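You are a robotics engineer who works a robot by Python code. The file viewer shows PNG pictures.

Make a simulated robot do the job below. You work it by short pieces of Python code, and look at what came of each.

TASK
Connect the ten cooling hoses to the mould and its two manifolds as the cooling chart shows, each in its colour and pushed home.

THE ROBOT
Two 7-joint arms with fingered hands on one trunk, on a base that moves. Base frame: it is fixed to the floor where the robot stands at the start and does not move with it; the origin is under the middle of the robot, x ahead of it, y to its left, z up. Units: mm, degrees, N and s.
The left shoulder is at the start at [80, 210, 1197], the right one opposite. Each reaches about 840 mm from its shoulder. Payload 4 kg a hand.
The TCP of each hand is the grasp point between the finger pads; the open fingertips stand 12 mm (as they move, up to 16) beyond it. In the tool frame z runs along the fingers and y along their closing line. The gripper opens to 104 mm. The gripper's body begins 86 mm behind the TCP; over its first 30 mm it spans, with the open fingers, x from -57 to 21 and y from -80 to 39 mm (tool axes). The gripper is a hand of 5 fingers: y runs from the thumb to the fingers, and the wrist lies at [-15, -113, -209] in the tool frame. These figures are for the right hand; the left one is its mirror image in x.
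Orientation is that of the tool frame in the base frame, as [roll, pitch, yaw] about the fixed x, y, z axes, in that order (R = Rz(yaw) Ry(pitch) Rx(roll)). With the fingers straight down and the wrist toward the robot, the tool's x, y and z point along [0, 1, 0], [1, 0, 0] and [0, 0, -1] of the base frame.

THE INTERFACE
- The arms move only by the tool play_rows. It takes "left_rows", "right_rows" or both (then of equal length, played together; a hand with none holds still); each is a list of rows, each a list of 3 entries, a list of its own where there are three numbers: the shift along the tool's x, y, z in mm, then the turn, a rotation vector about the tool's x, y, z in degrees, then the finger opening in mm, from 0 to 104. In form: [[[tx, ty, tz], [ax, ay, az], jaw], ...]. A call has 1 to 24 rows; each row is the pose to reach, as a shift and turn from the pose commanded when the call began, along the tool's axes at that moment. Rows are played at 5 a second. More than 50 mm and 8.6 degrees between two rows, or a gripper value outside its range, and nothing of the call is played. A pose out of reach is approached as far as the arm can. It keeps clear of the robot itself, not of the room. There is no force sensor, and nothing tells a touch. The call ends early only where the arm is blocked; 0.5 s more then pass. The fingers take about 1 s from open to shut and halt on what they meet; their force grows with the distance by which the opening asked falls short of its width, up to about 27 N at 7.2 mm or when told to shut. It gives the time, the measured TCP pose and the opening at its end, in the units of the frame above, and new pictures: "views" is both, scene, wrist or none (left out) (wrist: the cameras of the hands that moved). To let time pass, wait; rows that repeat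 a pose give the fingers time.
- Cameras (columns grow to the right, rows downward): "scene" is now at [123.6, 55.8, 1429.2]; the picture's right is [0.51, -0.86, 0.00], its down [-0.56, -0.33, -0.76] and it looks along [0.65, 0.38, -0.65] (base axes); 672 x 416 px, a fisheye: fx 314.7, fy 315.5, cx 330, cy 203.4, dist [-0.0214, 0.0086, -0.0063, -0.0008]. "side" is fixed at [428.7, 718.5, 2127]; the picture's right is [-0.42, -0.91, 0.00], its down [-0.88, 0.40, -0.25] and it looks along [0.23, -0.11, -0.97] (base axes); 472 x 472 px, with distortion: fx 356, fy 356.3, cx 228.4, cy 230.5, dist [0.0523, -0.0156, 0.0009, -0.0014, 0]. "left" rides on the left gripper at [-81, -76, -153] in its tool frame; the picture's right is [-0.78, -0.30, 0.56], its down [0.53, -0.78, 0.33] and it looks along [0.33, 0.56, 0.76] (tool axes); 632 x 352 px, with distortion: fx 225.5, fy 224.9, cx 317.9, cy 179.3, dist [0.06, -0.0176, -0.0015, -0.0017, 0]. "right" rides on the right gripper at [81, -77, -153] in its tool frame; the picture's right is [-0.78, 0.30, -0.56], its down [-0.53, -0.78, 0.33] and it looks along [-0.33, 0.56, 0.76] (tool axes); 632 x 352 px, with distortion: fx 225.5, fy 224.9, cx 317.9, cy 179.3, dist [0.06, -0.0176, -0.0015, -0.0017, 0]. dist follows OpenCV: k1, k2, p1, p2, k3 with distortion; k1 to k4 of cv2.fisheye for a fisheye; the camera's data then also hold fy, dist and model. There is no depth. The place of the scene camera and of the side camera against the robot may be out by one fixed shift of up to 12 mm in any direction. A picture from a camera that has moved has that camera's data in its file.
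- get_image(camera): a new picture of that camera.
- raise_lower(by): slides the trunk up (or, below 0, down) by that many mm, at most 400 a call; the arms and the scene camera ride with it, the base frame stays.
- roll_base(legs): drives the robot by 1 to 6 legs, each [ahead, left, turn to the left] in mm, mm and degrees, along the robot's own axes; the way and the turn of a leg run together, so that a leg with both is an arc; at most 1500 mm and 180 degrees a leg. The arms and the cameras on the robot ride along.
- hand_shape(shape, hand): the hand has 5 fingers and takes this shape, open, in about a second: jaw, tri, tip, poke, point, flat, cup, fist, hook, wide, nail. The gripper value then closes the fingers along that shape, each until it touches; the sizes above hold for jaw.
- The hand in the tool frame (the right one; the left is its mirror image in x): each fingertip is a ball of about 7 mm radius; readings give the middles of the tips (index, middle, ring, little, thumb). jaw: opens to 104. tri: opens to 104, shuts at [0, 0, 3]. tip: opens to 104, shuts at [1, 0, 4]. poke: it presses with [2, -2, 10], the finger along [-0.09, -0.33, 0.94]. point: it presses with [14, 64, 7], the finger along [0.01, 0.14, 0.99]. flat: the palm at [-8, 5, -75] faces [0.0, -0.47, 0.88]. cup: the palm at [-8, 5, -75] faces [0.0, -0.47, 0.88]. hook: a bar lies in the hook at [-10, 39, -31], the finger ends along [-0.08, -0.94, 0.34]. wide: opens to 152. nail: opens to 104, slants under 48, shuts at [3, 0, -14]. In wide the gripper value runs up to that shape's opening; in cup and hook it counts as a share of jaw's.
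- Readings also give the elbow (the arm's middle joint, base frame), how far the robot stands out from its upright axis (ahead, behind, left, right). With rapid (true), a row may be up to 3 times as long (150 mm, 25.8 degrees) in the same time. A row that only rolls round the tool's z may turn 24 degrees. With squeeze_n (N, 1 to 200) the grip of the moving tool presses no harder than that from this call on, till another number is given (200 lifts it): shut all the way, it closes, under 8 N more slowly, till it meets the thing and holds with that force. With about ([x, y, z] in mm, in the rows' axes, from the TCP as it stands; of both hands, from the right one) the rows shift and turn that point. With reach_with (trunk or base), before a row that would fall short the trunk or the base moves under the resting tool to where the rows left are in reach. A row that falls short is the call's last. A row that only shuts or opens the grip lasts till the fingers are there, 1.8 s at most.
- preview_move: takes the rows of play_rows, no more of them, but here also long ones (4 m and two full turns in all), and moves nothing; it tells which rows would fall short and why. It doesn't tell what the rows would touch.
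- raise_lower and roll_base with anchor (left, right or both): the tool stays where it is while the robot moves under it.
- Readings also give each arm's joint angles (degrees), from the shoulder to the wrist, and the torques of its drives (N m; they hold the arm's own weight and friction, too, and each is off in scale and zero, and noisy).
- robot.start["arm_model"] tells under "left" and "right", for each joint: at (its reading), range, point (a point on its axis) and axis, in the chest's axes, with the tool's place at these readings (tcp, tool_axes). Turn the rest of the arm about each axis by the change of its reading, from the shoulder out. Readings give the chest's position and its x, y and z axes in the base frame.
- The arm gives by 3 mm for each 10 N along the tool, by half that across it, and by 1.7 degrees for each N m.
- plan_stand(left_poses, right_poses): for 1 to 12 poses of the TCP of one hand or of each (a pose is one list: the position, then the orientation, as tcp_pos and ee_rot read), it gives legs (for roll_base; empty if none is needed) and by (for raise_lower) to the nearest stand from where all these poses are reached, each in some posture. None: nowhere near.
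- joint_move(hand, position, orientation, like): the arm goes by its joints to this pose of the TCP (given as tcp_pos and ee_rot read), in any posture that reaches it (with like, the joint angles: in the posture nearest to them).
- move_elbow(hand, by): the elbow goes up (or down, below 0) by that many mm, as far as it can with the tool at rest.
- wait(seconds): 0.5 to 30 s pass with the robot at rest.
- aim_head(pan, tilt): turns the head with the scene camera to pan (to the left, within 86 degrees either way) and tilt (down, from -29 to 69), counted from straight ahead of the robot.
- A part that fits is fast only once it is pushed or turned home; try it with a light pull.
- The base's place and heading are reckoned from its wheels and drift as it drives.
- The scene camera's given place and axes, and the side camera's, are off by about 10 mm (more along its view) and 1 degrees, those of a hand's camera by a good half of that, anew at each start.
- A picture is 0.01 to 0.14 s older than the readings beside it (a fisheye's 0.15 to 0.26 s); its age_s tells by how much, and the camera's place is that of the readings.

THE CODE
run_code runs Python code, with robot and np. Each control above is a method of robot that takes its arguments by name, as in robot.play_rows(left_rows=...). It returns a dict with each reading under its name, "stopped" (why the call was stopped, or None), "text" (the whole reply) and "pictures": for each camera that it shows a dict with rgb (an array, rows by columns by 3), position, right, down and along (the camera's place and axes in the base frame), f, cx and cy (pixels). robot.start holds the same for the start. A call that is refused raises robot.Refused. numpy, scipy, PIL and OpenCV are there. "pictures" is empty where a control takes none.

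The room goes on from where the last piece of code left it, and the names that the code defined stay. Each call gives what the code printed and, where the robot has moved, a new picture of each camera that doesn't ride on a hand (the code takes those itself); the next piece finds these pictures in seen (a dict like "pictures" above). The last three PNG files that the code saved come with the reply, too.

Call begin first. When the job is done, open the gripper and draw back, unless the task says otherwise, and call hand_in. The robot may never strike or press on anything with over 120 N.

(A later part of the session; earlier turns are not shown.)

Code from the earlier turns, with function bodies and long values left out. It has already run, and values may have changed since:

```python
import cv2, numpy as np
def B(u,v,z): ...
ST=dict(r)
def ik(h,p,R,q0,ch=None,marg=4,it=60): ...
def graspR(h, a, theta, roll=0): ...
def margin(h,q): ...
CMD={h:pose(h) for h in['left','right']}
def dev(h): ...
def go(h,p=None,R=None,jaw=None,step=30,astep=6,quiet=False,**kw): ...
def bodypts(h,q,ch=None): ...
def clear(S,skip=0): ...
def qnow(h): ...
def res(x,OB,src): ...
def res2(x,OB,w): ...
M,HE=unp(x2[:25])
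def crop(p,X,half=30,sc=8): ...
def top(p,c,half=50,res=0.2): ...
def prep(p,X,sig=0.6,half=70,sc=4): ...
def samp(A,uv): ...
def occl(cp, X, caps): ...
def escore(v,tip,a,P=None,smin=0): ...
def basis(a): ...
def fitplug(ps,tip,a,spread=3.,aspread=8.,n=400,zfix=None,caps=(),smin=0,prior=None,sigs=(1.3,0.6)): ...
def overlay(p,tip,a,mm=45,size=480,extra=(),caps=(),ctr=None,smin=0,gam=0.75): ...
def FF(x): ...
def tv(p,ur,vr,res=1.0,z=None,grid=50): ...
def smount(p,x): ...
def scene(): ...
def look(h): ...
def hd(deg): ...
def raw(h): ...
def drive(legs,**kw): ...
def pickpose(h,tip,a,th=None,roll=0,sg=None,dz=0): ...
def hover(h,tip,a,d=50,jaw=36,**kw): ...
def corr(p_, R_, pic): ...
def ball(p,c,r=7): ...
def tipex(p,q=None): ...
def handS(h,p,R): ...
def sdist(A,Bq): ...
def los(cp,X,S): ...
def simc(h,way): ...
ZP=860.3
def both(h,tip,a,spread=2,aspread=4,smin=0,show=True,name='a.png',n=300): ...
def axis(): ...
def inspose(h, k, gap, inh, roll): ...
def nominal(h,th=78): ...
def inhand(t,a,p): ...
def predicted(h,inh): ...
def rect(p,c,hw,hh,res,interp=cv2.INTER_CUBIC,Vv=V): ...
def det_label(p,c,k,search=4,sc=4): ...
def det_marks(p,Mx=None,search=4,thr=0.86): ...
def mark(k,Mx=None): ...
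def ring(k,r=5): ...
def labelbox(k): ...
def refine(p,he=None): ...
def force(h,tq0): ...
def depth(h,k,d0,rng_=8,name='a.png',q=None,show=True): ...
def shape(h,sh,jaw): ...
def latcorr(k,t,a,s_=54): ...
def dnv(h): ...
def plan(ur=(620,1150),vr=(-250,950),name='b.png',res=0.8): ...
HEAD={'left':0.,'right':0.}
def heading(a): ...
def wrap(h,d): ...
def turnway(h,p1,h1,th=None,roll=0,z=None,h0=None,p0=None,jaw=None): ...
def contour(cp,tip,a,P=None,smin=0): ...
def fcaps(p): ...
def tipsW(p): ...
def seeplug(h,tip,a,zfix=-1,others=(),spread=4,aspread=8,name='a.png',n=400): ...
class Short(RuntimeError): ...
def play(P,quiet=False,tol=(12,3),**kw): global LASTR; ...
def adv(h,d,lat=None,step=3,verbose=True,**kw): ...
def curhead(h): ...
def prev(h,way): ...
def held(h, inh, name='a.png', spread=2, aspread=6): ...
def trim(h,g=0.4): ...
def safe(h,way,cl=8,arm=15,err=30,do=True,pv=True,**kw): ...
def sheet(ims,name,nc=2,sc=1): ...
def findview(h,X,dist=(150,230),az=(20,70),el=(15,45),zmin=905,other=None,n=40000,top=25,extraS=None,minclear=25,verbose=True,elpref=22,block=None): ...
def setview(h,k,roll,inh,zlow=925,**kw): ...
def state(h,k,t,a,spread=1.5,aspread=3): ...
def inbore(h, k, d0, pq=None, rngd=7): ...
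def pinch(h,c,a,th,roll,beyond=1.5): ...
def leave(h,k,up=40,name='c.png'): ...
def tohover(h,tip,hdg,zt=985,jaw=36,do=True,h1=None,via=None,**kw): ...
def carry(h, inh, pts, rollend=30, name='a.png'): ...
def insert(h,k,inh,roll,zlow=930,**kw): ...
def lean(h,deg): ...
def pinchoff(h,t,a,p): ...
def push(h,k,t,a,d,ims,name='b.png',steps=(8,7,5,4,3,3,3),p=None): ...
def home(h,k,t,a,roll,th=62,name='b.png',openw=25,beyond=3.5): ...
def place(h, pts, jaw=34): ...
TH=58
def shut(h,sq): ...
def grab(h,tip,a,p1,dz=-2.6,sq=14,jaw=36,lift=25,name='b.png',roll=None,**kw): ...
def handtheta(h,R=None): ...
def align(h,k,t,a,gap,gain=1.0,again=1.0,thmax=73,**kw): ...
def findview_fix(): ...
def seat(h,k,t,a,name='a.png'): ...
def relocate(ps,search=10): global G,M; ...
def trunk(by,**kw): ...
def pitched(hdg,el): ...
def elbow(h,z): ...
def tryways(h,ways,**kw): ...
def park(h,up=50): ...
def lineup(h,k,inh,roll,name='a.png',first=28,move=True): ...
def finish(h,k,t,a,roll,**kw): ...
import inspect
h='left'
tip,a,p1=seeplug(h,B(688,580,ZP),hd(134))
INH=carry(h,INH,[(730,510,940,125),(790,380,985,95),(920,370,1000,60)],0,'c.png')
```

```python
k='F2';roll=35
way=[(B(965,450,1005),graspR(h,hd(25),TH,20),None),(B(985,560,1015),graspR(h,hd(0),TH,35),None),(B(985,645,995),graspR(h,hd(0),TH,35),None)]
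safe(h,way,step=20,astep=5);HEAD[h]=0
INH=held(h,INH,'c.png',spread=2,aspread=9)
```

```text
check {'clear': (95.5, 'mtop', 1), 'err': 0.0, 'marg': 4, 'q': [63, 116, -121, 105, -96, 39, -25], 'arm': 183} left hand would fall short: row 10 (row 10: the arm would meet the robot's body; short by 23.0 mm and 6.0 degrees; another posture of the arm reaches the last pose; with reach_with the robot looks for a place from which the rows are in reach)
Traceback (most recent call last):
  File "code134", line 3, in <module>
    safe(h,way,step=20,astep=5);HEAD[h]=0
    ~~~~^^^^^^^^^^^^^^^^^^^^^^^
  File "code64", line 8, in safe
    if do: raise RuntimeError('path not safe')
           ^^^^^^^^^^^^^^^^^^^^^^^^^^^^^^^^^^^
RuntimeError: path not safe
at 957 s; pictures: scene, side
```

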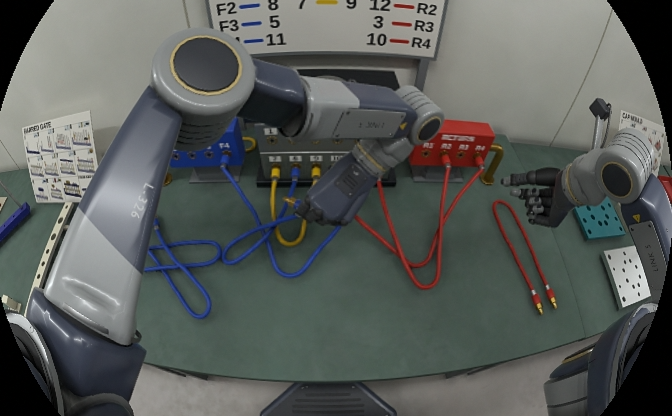

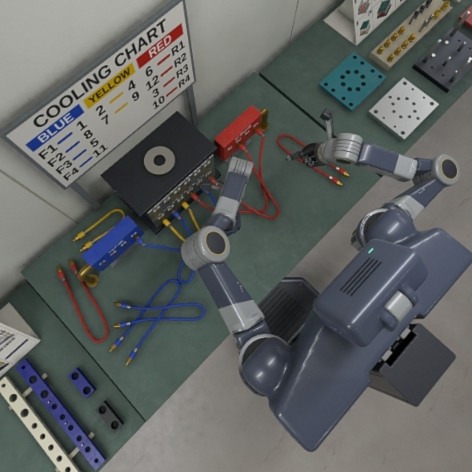

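```python
w1=[(B(950,420,1000),graspR(h,hd(35),TH,22),None)]
safe(h,w1,step=20,astep=5);HEAD[h]=35
elbow(h,1200)
way=[(B(985,560,1015),graspR(h,hd(0),TH,35),None),(B(985,645,995),graspR(h,hd(0),TH,35),None)]
safe(h,way,step=20,astep=5);HEAD[h]=0
INH=held(h,INH,'c.png',spread=2,aspread=9)
```

```text
left at [ 949.7  418.8 1000.8] dev [-0.3 -1.2  0.8] [-0.1 -0.1  0.3] w 11.6 q [   4  110 -120   91  -84   89   42] elb [ 828.  575. 1348.]
left at [948.9 419.1 999.4] dev [-1.  -0.4 -0.9] [-0.1 -0.2  0.1] w 10.6 q [  11   85  -92   91 -111  115   38] elb [ 837.  615. 1209.]
left at [985.3 643.8 996.1] dev [ 0.3 -1.2  1.1] [-0.  -0.1  0.1] w 11.4 q [  71   94 -101  106 -110   62  -30] elb [ 626.  827. 1260.]
held c [-2.7 -3.4  6. ] theta 51.1 yaw -3.2 sc 43 w 11.4
at 964 s; pictures: scene, side, c.png
```

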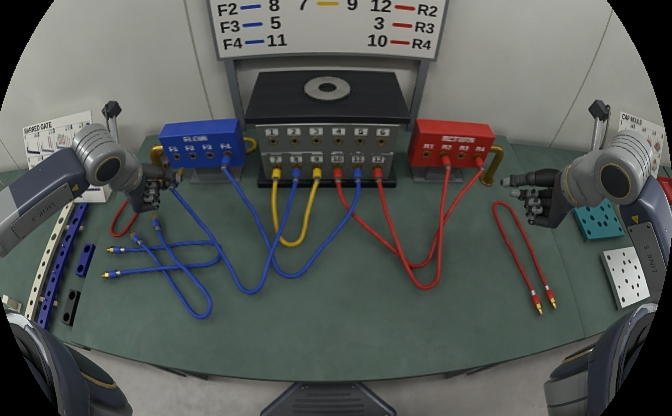

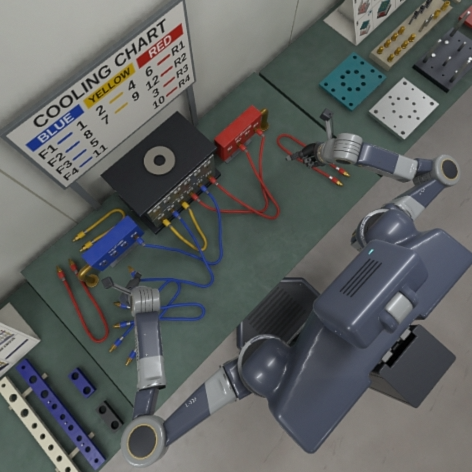

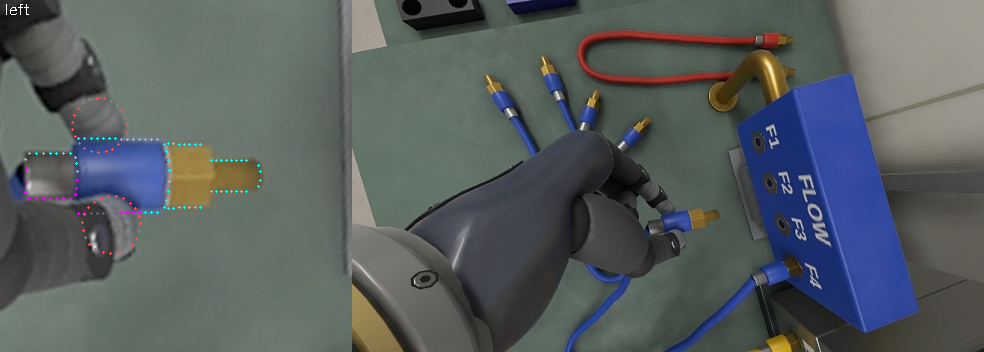

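```python
setview(h,k,roll,INH,zlow=950,dist=(150,300))
t,a=lineup(h,k,INH,roll)
```

```text
view: tcp [914. 591. 977.] cam [1000.  426. 1039.] d 242 el 19 q [ -9.  64. -67.  60. -87.  65.   1.] 10488 348
right at [916.1 591.7 975.5] dev [ 2.5  1.2 -1.3] [-0.3 -0.1  0.1] w 24.1 q [ -8  65 -69  61 -86  64   2] elb [ 819.  136. 1099.]
tip [1069.   642.1  962.1] head 1.1 pitch -1.7 sc 42 | in hand c [-3.1 -4.4  5.8] theta 50.3 yaw -1.1 w 10.4 t 971.1
   rel [-28.7   0.    0.7] 5 2
tip [1083.2  640.5  961.1] head -1.1 pitch 0.6 sc 42 | in hand c [-3.3 -3.8  5.9] theta 50.3 yaw -2.2 w 10.4 t 972.0
   rel [-14.6  -1.5  -0.4] 5 2
tip [1092.4  640.4  963.6] head -3.0 pitch 2.0 sc 43 | in hand c [-3.  -4.   5.5] theta 50.3 yaw -5.2 w 12.1 t 972.8
   rel [-5.4 -1.7  2.1] 5 2
tip [1094.3  642.5  961.9] head -2.9 pitch 1.7 sc 43 | in hand c [-2.8 -4.   5.6] theta 50.1 yaw -4.8 w 12.1 t 973.3
   rel [-3.5  0.4  0.4] 5 2
at 973 s; pictures: scene, side, a.png
```

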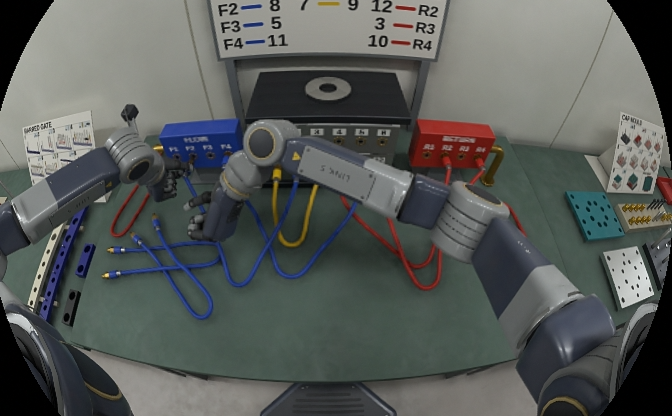

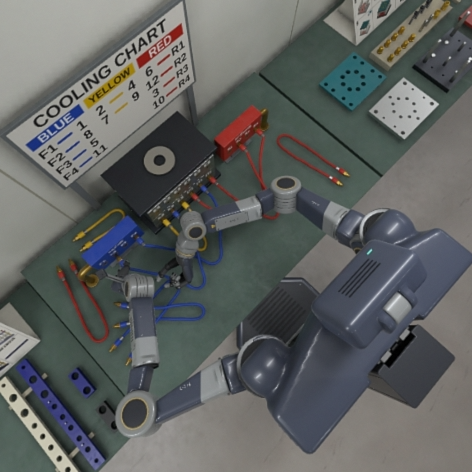

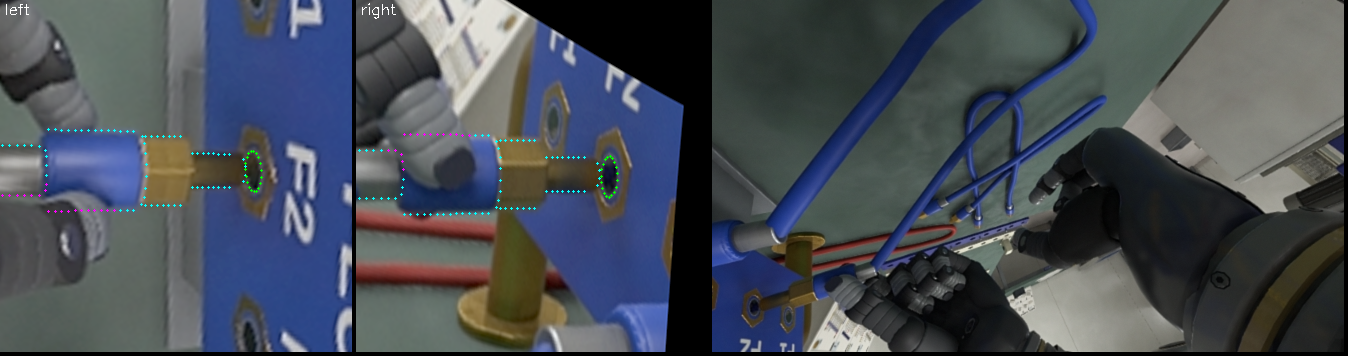

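```python
finish(h,k,t,a,roll,beyond=2.3)
```

```text
F2 depth 3.6 head -1.5 pitch 2.3 sc 0.50 marks 5 0 dev [-0.6 -0.3  0.8] w 11.8
  F2 depth 5.1 head -6.6 pitch 2.7 sc 0.48 marks 5 0 dev [-2.3  1.7 -1.3] w 11.2
  F2 depth 5.0 head 9.1 pitch 13.3 sc 0.38 marks 4 0 dev [1.2 4.3 2.4] w 9.4
     grip s 27.5 beyond -12.9
Traceback (most recent call last):
  File "code137", line 1, in <module>
    finish(h,k,t,a,roll,beyond=2.3)
    ~~~~~~^^^^^^^^^^^^^^^^^^^^^^^^^
  File "code107", line 17, in finish
    t,a,d,p=seat(h,k,t,a,'b.png');t,a,d=home(h,k,t,a,roll,**kw);leave(h,k)
            ~~~~^^^^^^^^^^^^^^^^^
  File "code84", line 13, in seat
    if d<5.5: raise RuntimeError('not seated')
              ^^^^^^^^^^^^^^^^^^^^^^^^^^^^^^^^
RuntimeError: not seated
at 976 s; pictures: scene, side, b.png
```

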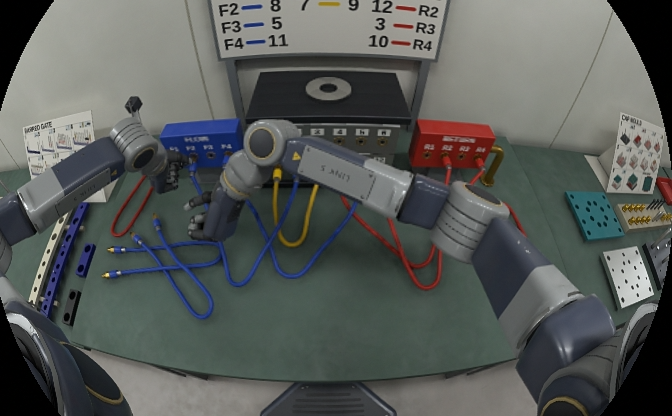

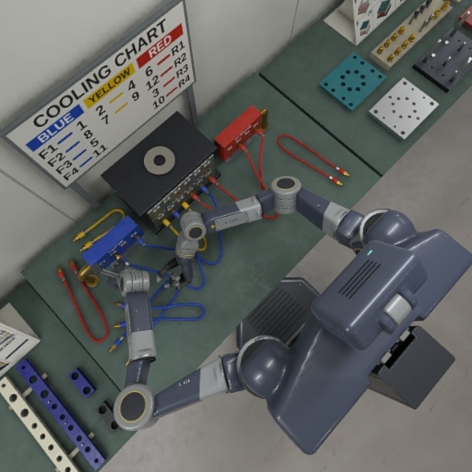

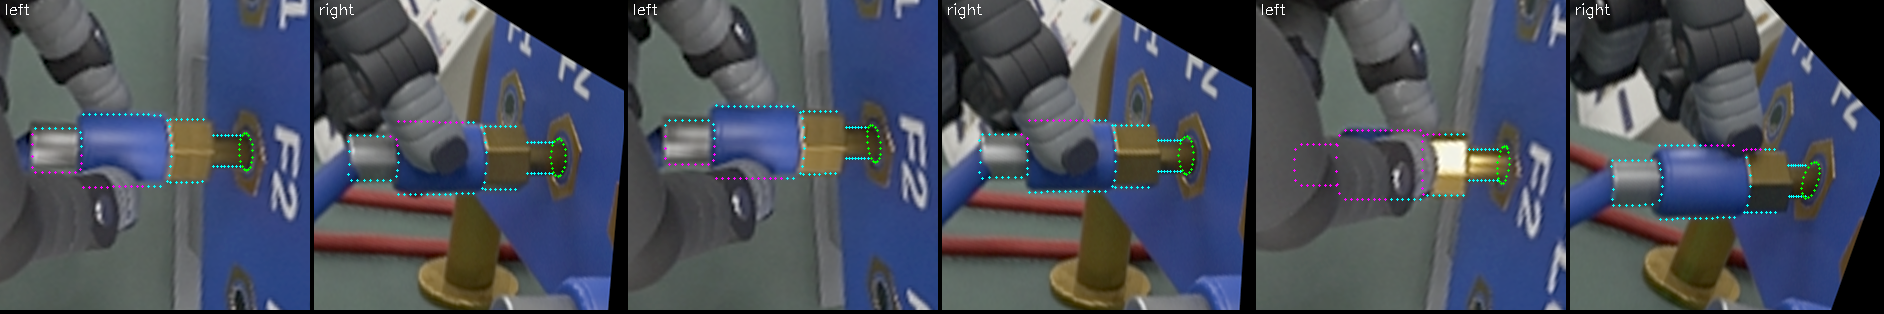

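```python
go(h,jaw=32,quiet=True)
t,a,d,i,p=inbore(h,k,5,rngd=4);print(pinchoff(h,t,a,p));sheet(i+[p['rgb']],'a.png',3)
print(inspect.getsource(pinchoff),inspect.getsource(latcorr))
```

```text
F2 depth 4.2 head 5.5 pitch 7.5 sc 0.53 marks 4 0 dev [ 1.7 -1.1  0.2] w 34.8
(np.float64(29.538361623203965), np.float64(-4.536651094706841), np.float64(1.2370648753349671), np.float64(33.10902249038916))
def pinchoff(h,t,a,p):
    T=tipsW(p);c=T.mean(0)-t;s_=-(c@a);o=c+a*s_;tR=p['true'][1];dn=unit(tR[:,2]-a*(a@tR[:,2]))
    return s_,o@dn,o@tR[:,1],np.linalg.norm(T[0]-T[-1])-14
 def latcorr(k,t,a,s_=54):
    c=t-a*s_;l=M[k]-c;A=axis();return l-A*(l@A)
at 978 s; pictures: scene, side, a.png
```

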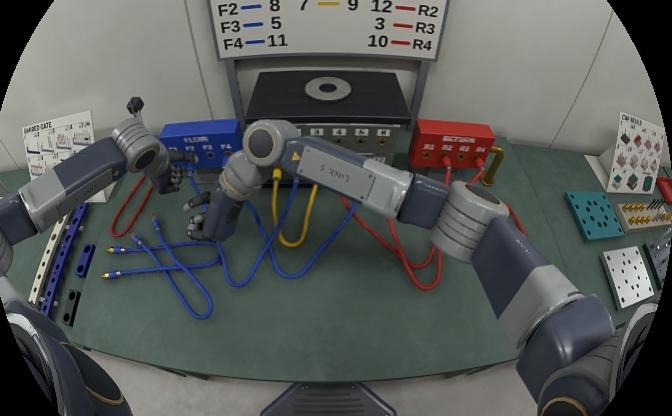

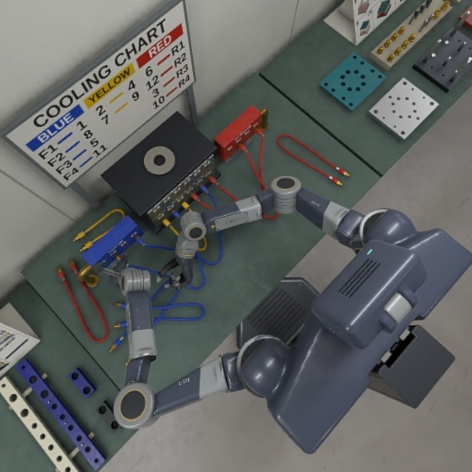

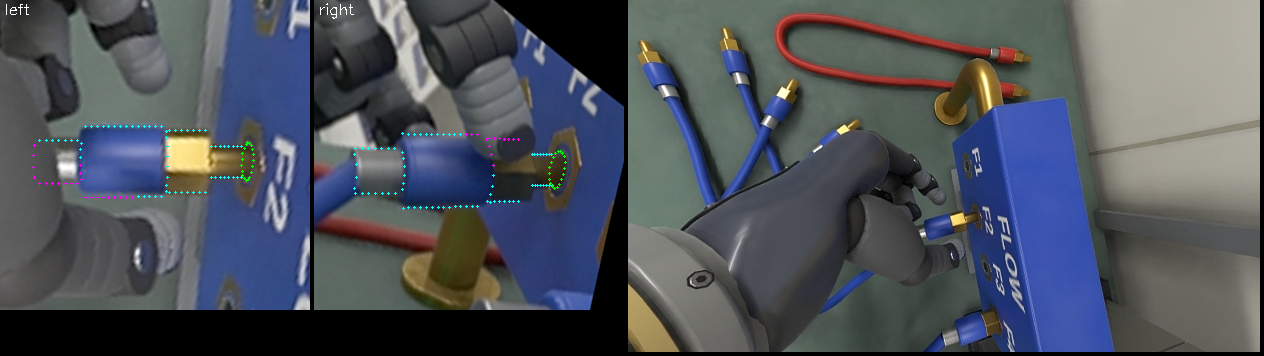

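```python
A=axis();ims=[]
pp,R=pinch(h,t-a*56.5,A,62,roll,beyond=2.5);go(h,*corr(pp,R,p),step=10,astep=4,quiet=True)
t,a,d,i,p=inbore(h,k,4,rngd=4);ims+=i
print(pinchoff(h,t,a,p))
if d>2:
    pp,R=pinch(h,t-a*56.5,A,62,roll,beyond=2.5);go(h,*corr(pp,R,p),step=6,astep=2,quiet=True)
    go(h,jaw=0,squeeze_n=14,quiet=True);t,a,d,i,p=inbore(h,k,4,rngd=4);ims+=i;print(pinchoff(h,t,a,p))
sheet(ims,'a.png',4)
```

```text
F2 depth 4.1 head 5.8 pitch 7.8 sc 0.59 marks 5 0 dev [ 0.5 -0.3  0.3] w 34.3
(np.float64(58.583087861435516), np.float64(2.5707753629455157), np.float64(2.5018808723037185), np.float64(32.927816910655416))
  F2 depth 3.0 head 2.8 pitch 7.6 sc 0.58 marks 4 1 dev [ 1.8 -0.5 -2.4] w 5.0
(np.float64(54.508894718716846), np.float64(4.445501900072405), np.float64(0.6261128305795186), np.float64(5.393297811357371))
at 981 s; pictures: scene, side, a.png
```

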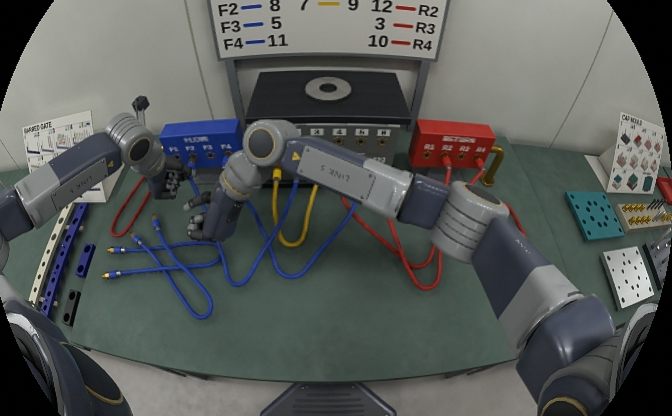

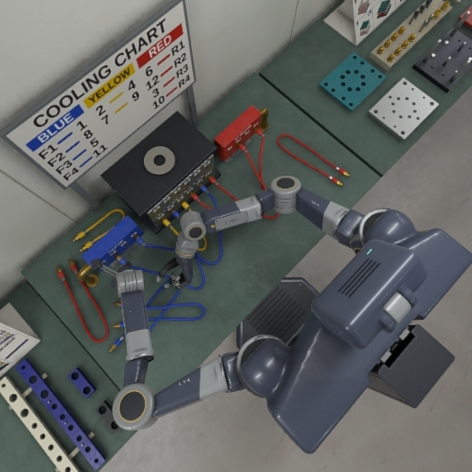

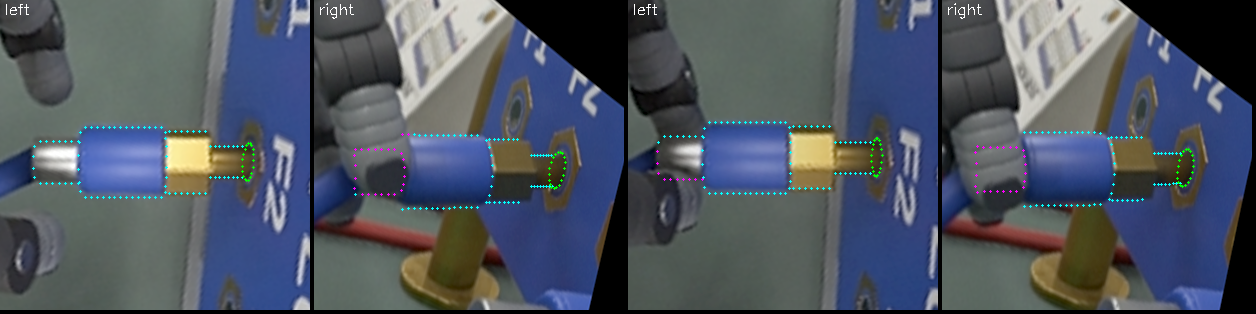

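```python
ims=[]
for st in(2.5,3):
    adv(h,st,np.clip(latcorr(k,t,a)*0.8,-5,5),verbose=False);t,a,d,i,p=inbore(h,k,5,rngd=4);ims+=i;print(np.round(pinchoff(h,t,a,p),1))
sheet(ims,'a.png',4)
```

```text
F2 depth 4.4 head 1.0 pitch 2.0 sc 0.61 marks 3 0 dev [-0.6  0.1  0.3] w 5.0
[54.2  4.2  0.8  5.4]
  F2 depth 5.5 head -0.3 pitch 1.8 sc 0.58 marks 3 0 dev [-3.4  0.6 -0.6] w 5.0
[54.   3.6  0.5  5.4]
at 983 s; pictures: scene, side, a.png
```

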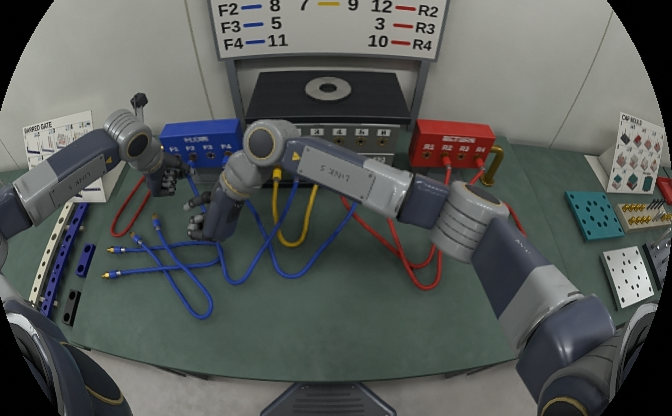

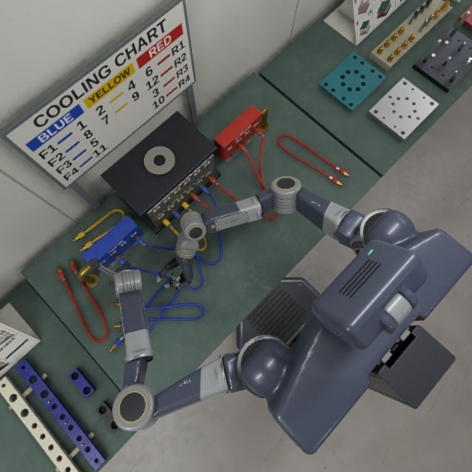

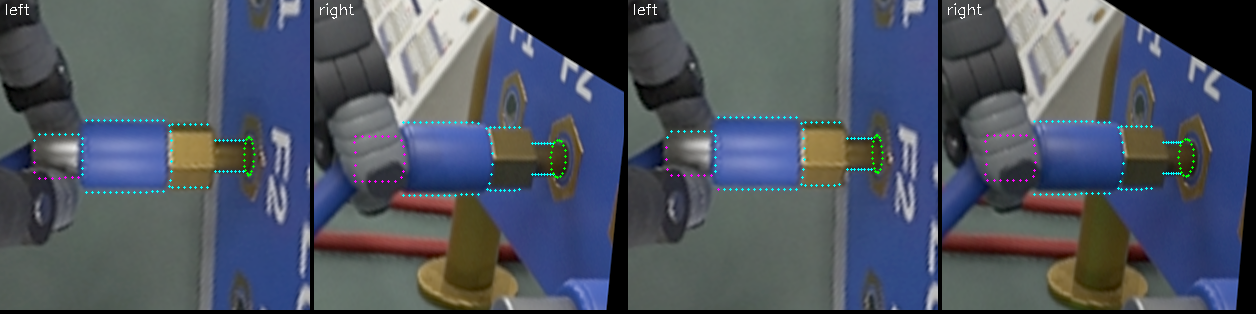

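```python
t,a,d=push(h,k,t,a,d,[],steps=(6,6,5,4,3,3,3));leave(h,k)
```

```text
F2 depth 9.7 head -2.5 pitch 0.9 sc 0.56 marks 3 0 dev [-3.4  1.2 -1.1] w 4.9
     pinch s 53.2 beyond 4.8 y 0.0 gap 5.8
  F2 depth 10.7 head -3.0 pitch -0.1 sc 0.54 marks 3 0 dev [-6.1  2.1 -3.6] w 5.0
     pinch s 52.1 beyond 8.0 y -0.4 gap 2.3
  F2 depth 10.8 head -3.4 pitch -1.2 sc 0.53 marks 3 0 dev [-9.   0.  -4.6] w 4.4
     pinch s 49.0 beyond 11.6 y 0.1 gap -2.1
Traceback (most recent call last):
  File "code141", line 1, in <module>
    t,a,d=push(h,k,t,a,d,[],steps=(6,6,5,4,3,3,3));leave(h,k)
          ~~~~^^^^^^^^^^^^^^^^^^^^^^^^^^^^^^^^^^^^
  File "code75", line 11, in push
    if be<-4.5 or be>9 or s_<44: sheet(ims[-12:],name,6);raise RuntimeError('pinch slipped')
                                                         ^^^^^^^^^^^^^^^^^^^^^^^^^^^^^^^^^^^
RuntimeError: pinch slipped
at 985 s; pictures: scene, side, b.png
```

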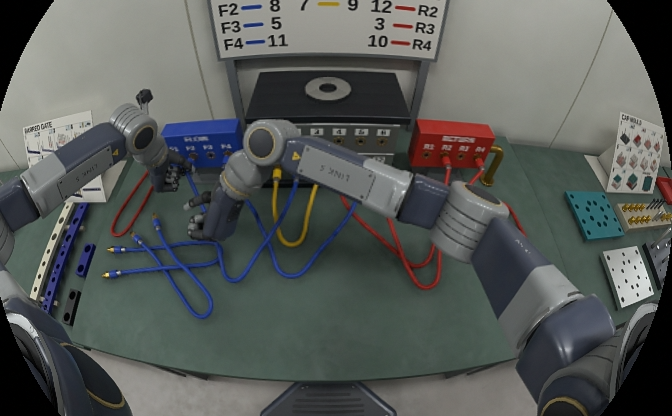

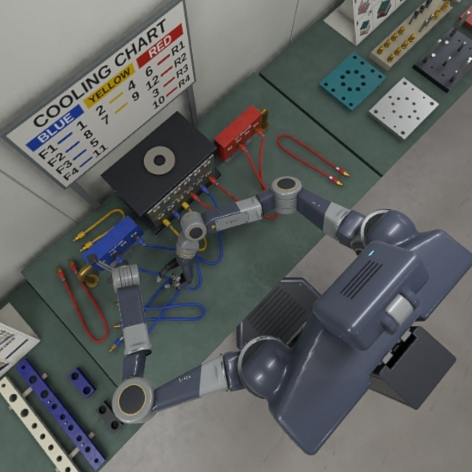

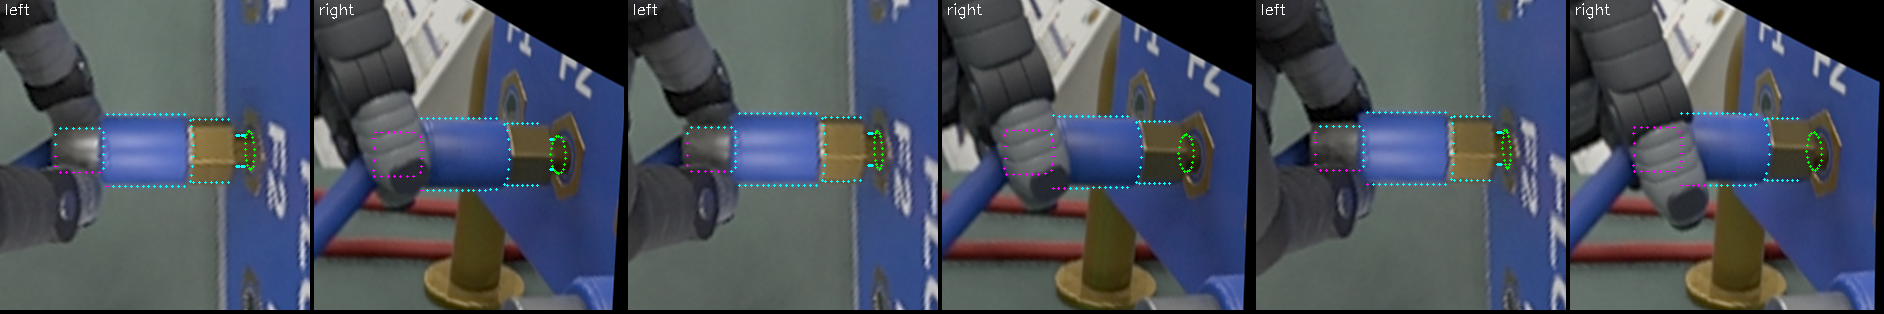

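```python
t,a,d,i,p=inbore(h,k,10,rngd=4)
t,a,d=home(h,k,t,a,roll,beyond=1.3);leave(h,k)
```

```text
F2 depth 10.7 head -3.7 pitch -2.0 sc 0.49 marks 3 0 dev [-9.   0.  -4.6] w 4.4
  F2 depth 9.3 head 0.2 pitch -1.8 sc 0.56 marks 4 0 dev [ 1.3 -0.3 -0.4] w 27.7
  F2 depth 9.4 head -0.9 pitch -0.1 sc 0.60 marks 5 0 dev [2.3 0.7 0.4] w 8.6
     pinch s 55.8 beyond -0.3 y 0.5 gap 7.0
  F2 depth 10.2 head -1.3 pitch 4.4 sc 0.59 marks 3 0 dev [-2.6  1.3 -0.1] w 8.4
     pinch s 54.7 beyond -2.3 y -0.9 gap 8.3
  F2 depth 11.0 head -1.0 pitch 5.8 sc 0.56 marks 3 0 dev [-8.4  3.2 -1. ] w 8.4
     pinch s 52.9 beyond -4.3 y -0.8 gap 7.3
  F2 depth 15.4 head -2.3 pitch 1.7 sc 0.49 marks 3 0 dev [-8.4  3.2 -1.9] w 8.4
     pinch s 52.2 beyond -2.8 y 0.1 gap 4.9
  F2 depth 15.4 head 3.2 pitch 2.8 sc 0.41 marks 3 0 dev [-4.2  4.8  3.1] w 8.5
  F2 depth 14.7 head 2.8 pitch 2.5 sc 0.49 marks 3 0 dev [0.2 3.9 1.4] w 7.4
  pull [-1.   1.5  2.8]
  F2 depth 14.5 head 3.1 pitch 1.7 sc 0.49 marks 3 0 dev [ 1.8  1.6 -0.8] w 24.2
at 999 s; pictures: scene, side, b.png, c.png
```

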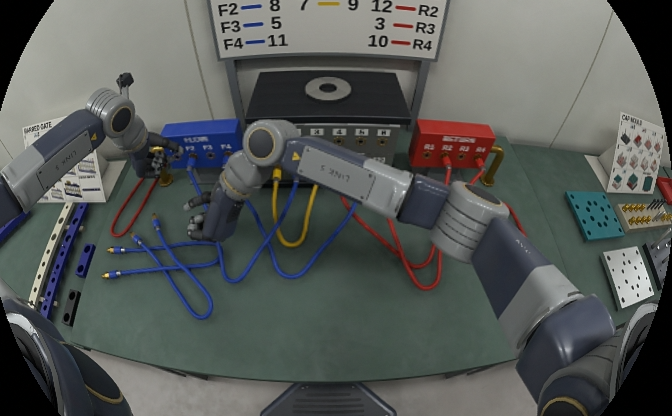

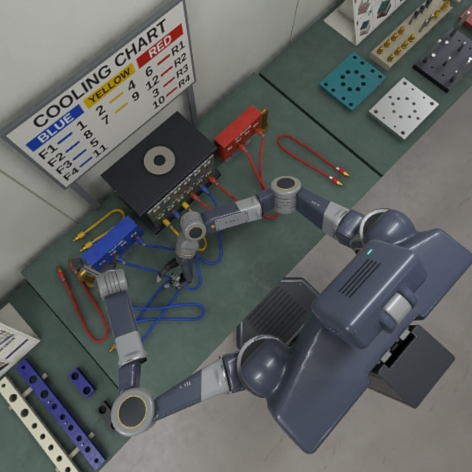

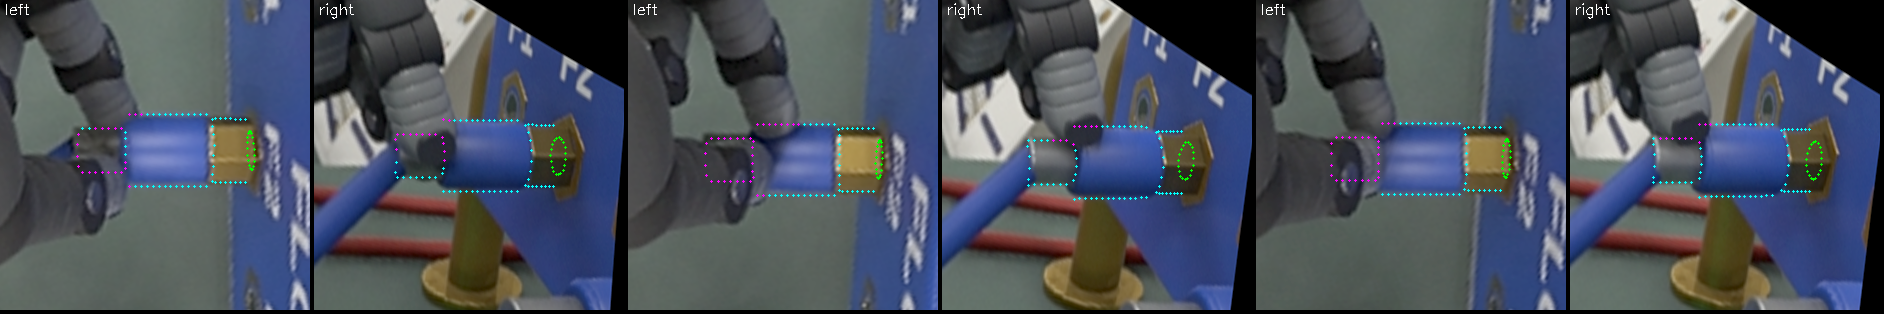

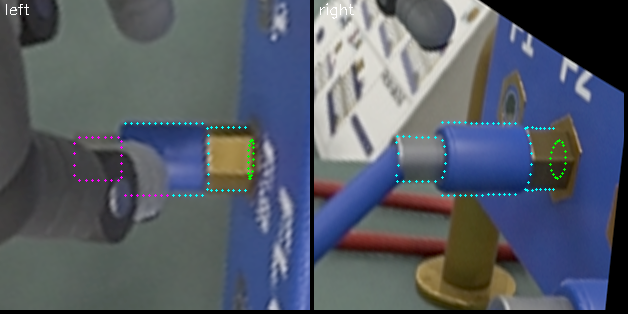

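```python
def pulltest(h,k,roll,name='b.png',beyond=2.5):
    A=axis();t,a,d,ims,p=inbore(h,k,13,rngd=4)
    pp,R=pinch(h,t-a*56,A,62,roll,beyond=beyond);go(h,*corr(pp,R,p),step=10,astep=3,quiet=True)
    t,a,d,i,p=inbore(h,k,13,rngd=4);pp,R=pinch(h,t-a*56,A,62,roll,beyond=beyond);go(h,*corr(pp,R,p),step=6,astep=2,quiet=True)
    go(h,jaw=0,squeeze_n=14,quiet=True);t,a,d,i,p=inbore(h,k,13,rngd=4);ims+=i;print(np.round(pinchoff(h,t,a,p),1))
    adv(h,dev(h)[0][0],verbose=False);TQ=np.array(ST[h+'_joint torques']);adv(h,-6,verbose=False);t,a,d,i,p=inbore(h,k,13,rngd=4);ims+=i;print('  pull',force(h,TQ),np.round(pinchoff(h,t,a,p),1))
    adv(h,6,verbose=False);sheet(ims,name,6);leave(h,k)
pulltest(h,k,roll)
```

```text
F2 depth 14.5 head 3.2 pitch 1.7 sc 0.49 marks 3 0 dev [ 1.8  1.6 -0.8] w 24.2
  F2 depth 14.2 head 2.2 pitch 2.0 sc 0.53 marks 3 0 dev [1.6 1.1 1. ] w 24.2
  F2 depth 14.4 head 1.9 pitch 1.1 sc 0.53 marks 3 0 dev [1.7 1.3 0.8] w 2.8
[54.7  3.8  0.5  7.3]
  F2 depth 13.5 head 0.9 pitch -1.5 sc 0.51 marks 3 0 dev [ 6.2  0.6 -1. ] w 2.7
  pull [-10.4  -0.1   2.8] [53.9  5.3  1.   7.3]
  F2 depth 14.5 head 1.5 pitch 0.1 sc 0.54 marks 3 0 dev [2.9 0.3 0.7] w 27.7
at 1006 s; pictures: scene, side, b.png, c.png
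```

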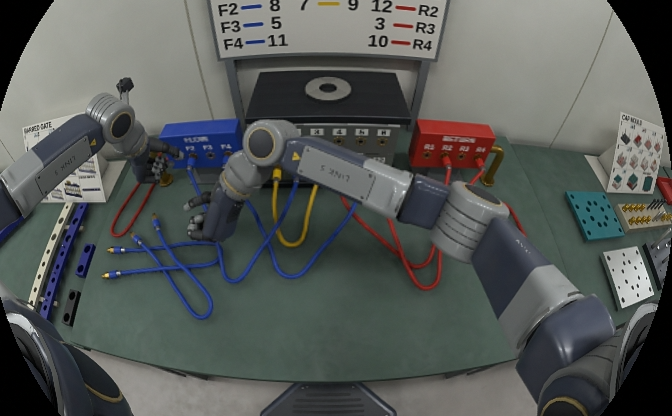

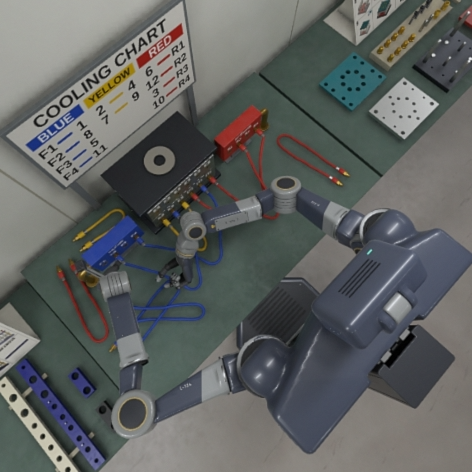

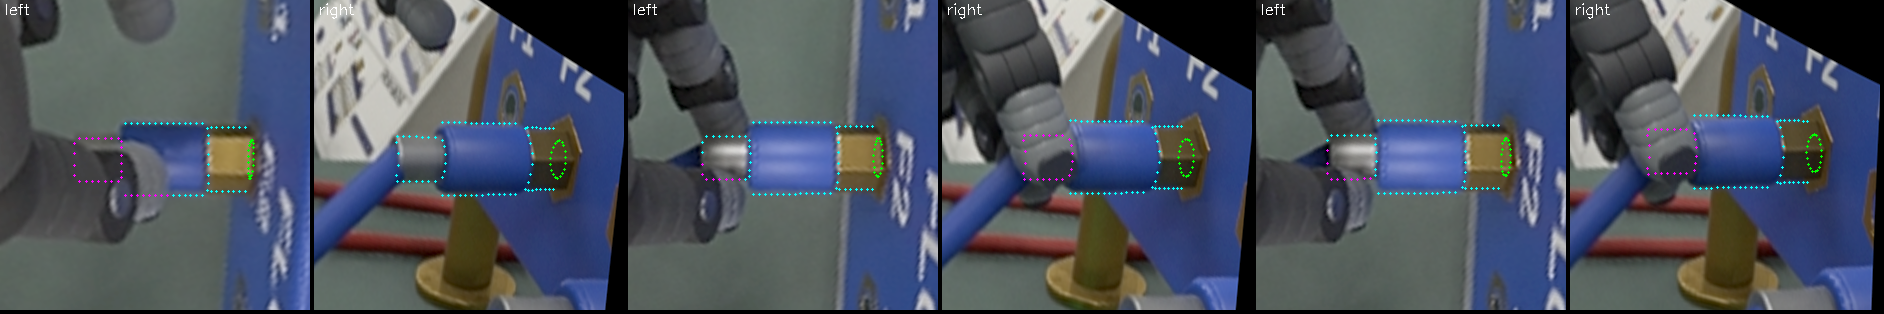

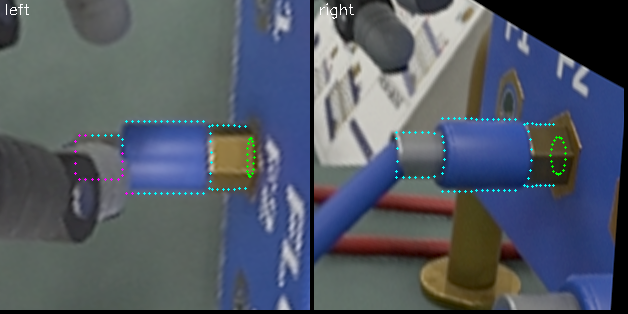

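```python
park('right'); park('left'); plan((620,1150),(300,950),res=0.5)
```

```text
at 1012 s; pictures: scene, side, b.png
```

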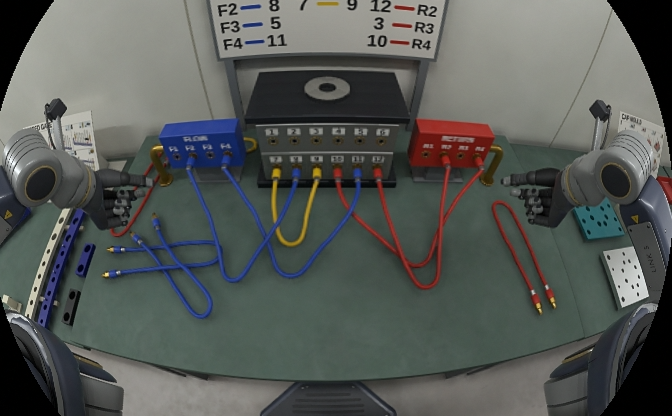

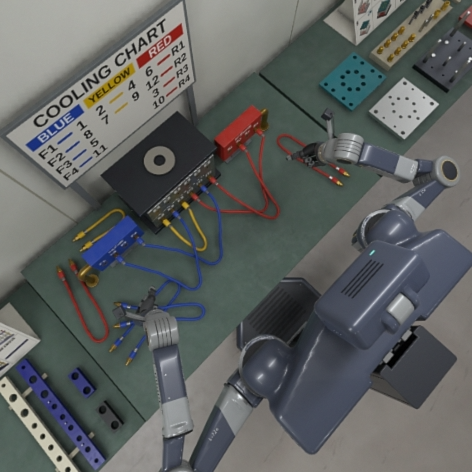

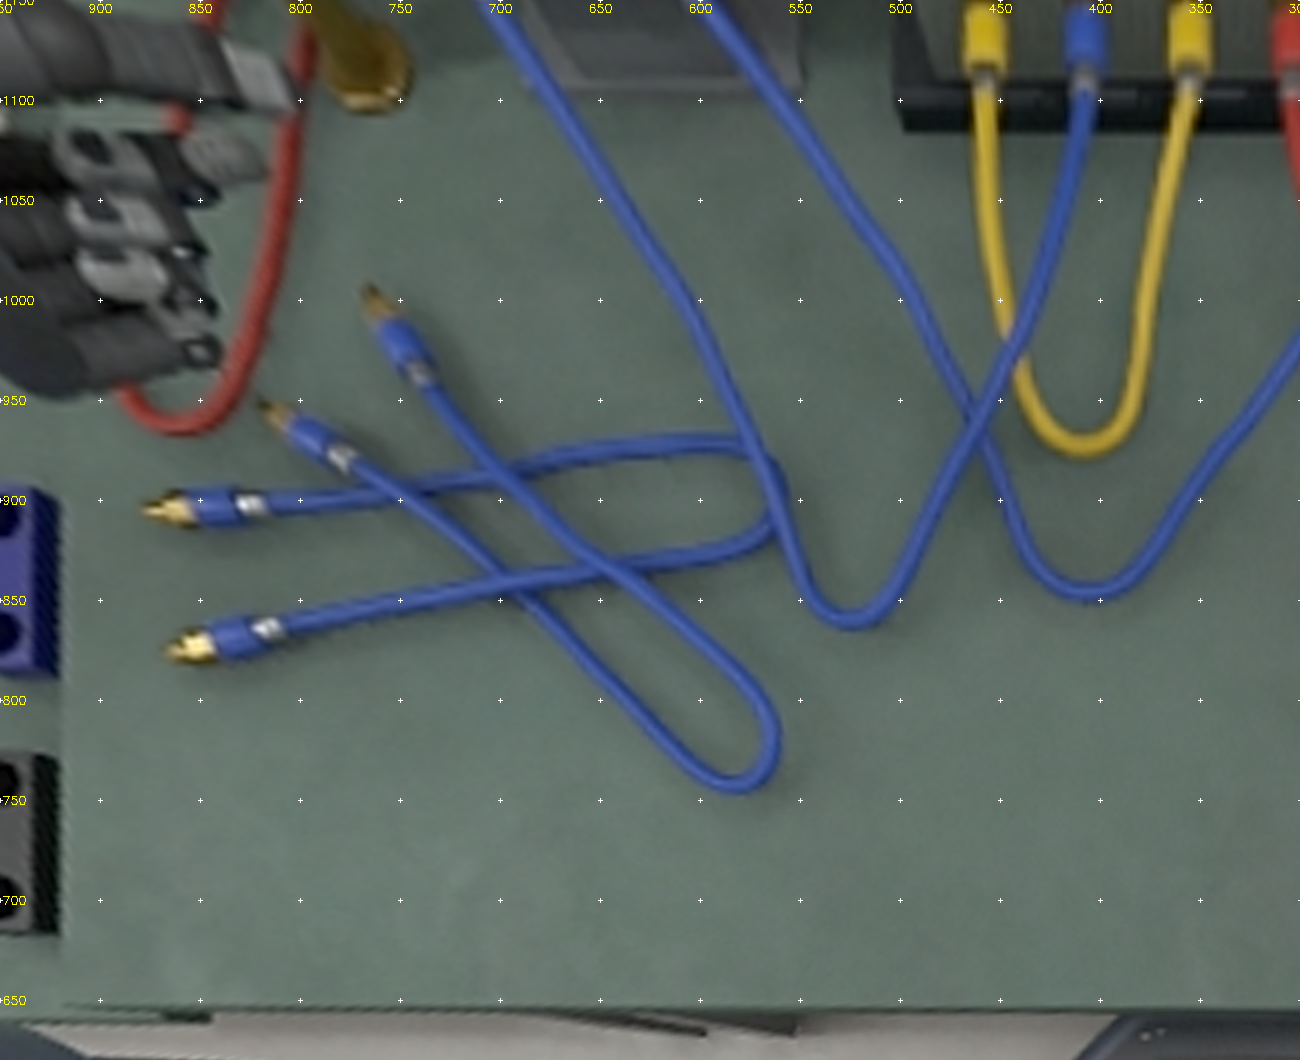

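```python
def chk(hh,k,rolls=(12,35)):
    A=axis()
    for roll in rolls:
        for nm,(p,R) in (('ins',pinch(hh,M[k]-A*69,A,55,roll)),('home',pinch(hh,M[k]-A*38,A,62,roll))):
            q,e=ik(hh,p,R,qnow(hh)); q,e=ik(hh,p,R,q)
            print(hh,k,roll,nm,q.round(),round(e,1),round(margin(hh,q)),clear(bodypts(hh,q)))
for k_ in('5','1','F3'): chk('left',k_)
h='left'
tohover(h,B(1008,765,ZP),28,via=(930,700,1000),zt=975); tip,a,p1=seeplug(h,B(1008,765,ZP),hd(28))
```

```text
left 5 12 ins [ -17.   95. -112.   61. -109.   95.    3.] 0.0 20 (60.6, 'mould', 0)
left 5 12 home [ -18.   94. -111.   48. -104.   92.  -11.] 0.0 23 (28.9, 'mtop', 3)
left 5 35 ins [  -0.   94. -104.   77. -112.   79.   13.] 0.0 30 (57.7, 'mtop', 1)
left 5 35 home [  -1.   94. -103.   66. -104.   77.   -3.] 0.0 30 (27.0, 'mtop', 3)
left 1 12 ins [  17.  100. -112.   91. -116.   88.    3.] 0.0 24 (60.3, 'mould', 0)
left 1 12 home [  15.  100. -111.   80. -109.   86.  -11.] 0.0 24 (28.6, 'mtop', 3)
left 1 35 ins [  34.   96. -104.   98. -115.   71.    3.] 0.0 28 (57.4, 'mtop', 1)
left 1 35 home [  31.   96. -102.   86. -105.   70.  -13.] 0.0 28 (26.7, 'mtop', 3)
left F3 12 ins [  43.   96. -115.   99. -129.   75.   -7.] 0.1 28 (60.6, 'blue', 0)
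left F3 12 home [  39.   97. -114.   87. -118.   74.  -20.] 0.2 27 (29.5, 'blue', 0)
left F3 35 ins [  58.   91. -107.   98. -118.   58.  -18.] 0.0 33 (60.6, 'blue', 0)
left F3 35 home [  52.   91. -105.   86. -106.   61.  -34.] 0.0 33 (29.6, 'blue', 0)
left at [980.1 724.6 907.4] dev [ 2.7 -0.3 -1.1] [ 0.   0.1 -0.3] w 37.6 q [  45   86 -119   87 -130   93    1] elb [ 746.  767. 1224.]
plug tip [1007.   764.3  860.3] heading 31.5 pitch 0.0 score 55.4 marks 1 [ 1.1  1.6  0.2 -0.1 -0.   0. ]
at 1016 s; pictures: scene, side, a.png
```

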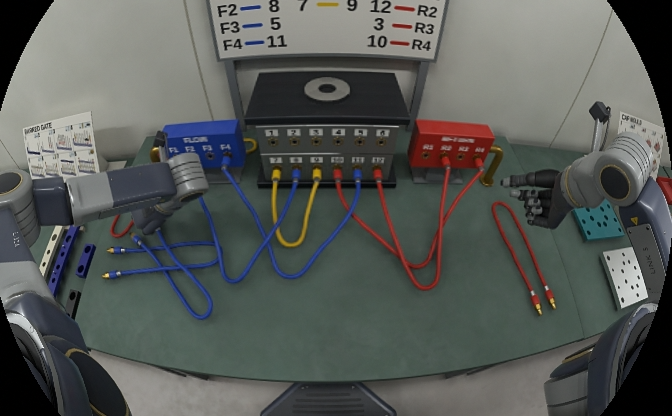

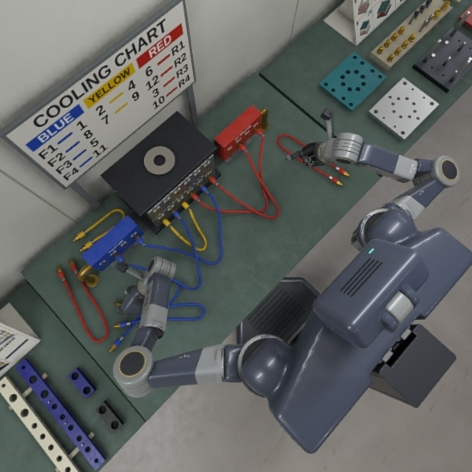

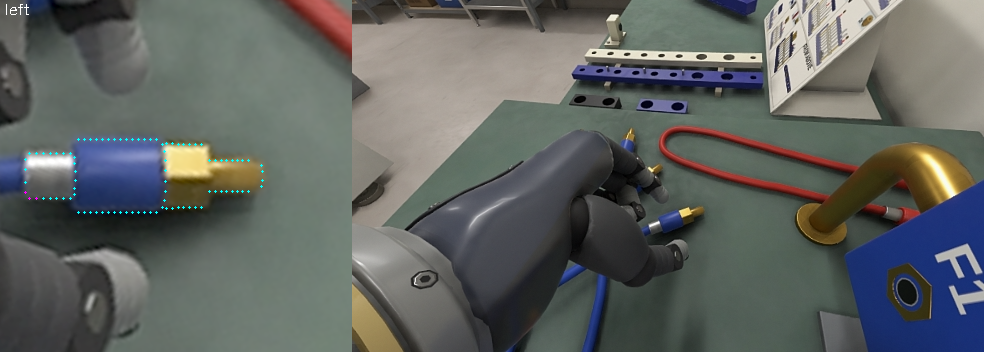

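```python
def carry2(h,inh,pts,name='c.png',th=None):
    # pts: (u,v,z,heading,roll)
    way=[];h0=HEAD[h];p0=CMD[h][0];r0=None
    for (u,v,z,hh,ro) in pts:
        n=max(1,int(np.ceil(abs(hh-h0)/45)));p1_=B(u,v,z);r0=ro if r0 is None else r0
        way+=[(p0+(p1_-p0)*i/n,graspR(h,hd(h0+(hh-h0)*i/n),TH if th is None else th,r0+(ro-r0)*i/n),None) for i in range(1,n+1)];p0=p1_;h0=hh;r0=ro
    safe(h,way,step=22,astep=5);HEAD[h]=h0
    return held(h,inh,name,spread=2,aspread=9)
INH=grab(h,tip,a,p1,dz=-3.2)
k='5';roll=35
INH=carry2(h,INH,[(950,715,965,20,10),(950,600,1010,0,30),(960,430,1015,0,35)])
```

```text
width 13.5 10.9 dev [ 2.6 -0.3  2.4] [[-0.5, 13.0, 3.8], [-0.9, -15.8, 3.5]]
held c [-4.8 -1.6  4.3] theta 58.2 yaw 0.7 sc 45 w 10.9
left at [ 963.1  430.  1015.2] dev [3.1 0.  0.2] [-0.1 -0.1  0. ] w 11.8 q [  36   93  -96  111 -115   84    8] elb [ 779.  726. 1256.]
held c [-4.7 -0.7  5.2] theta 58.2 yaw -2.4 sc 45 w 11.8
at 1026 s; pictures: scene, side, b.png, c.png
```

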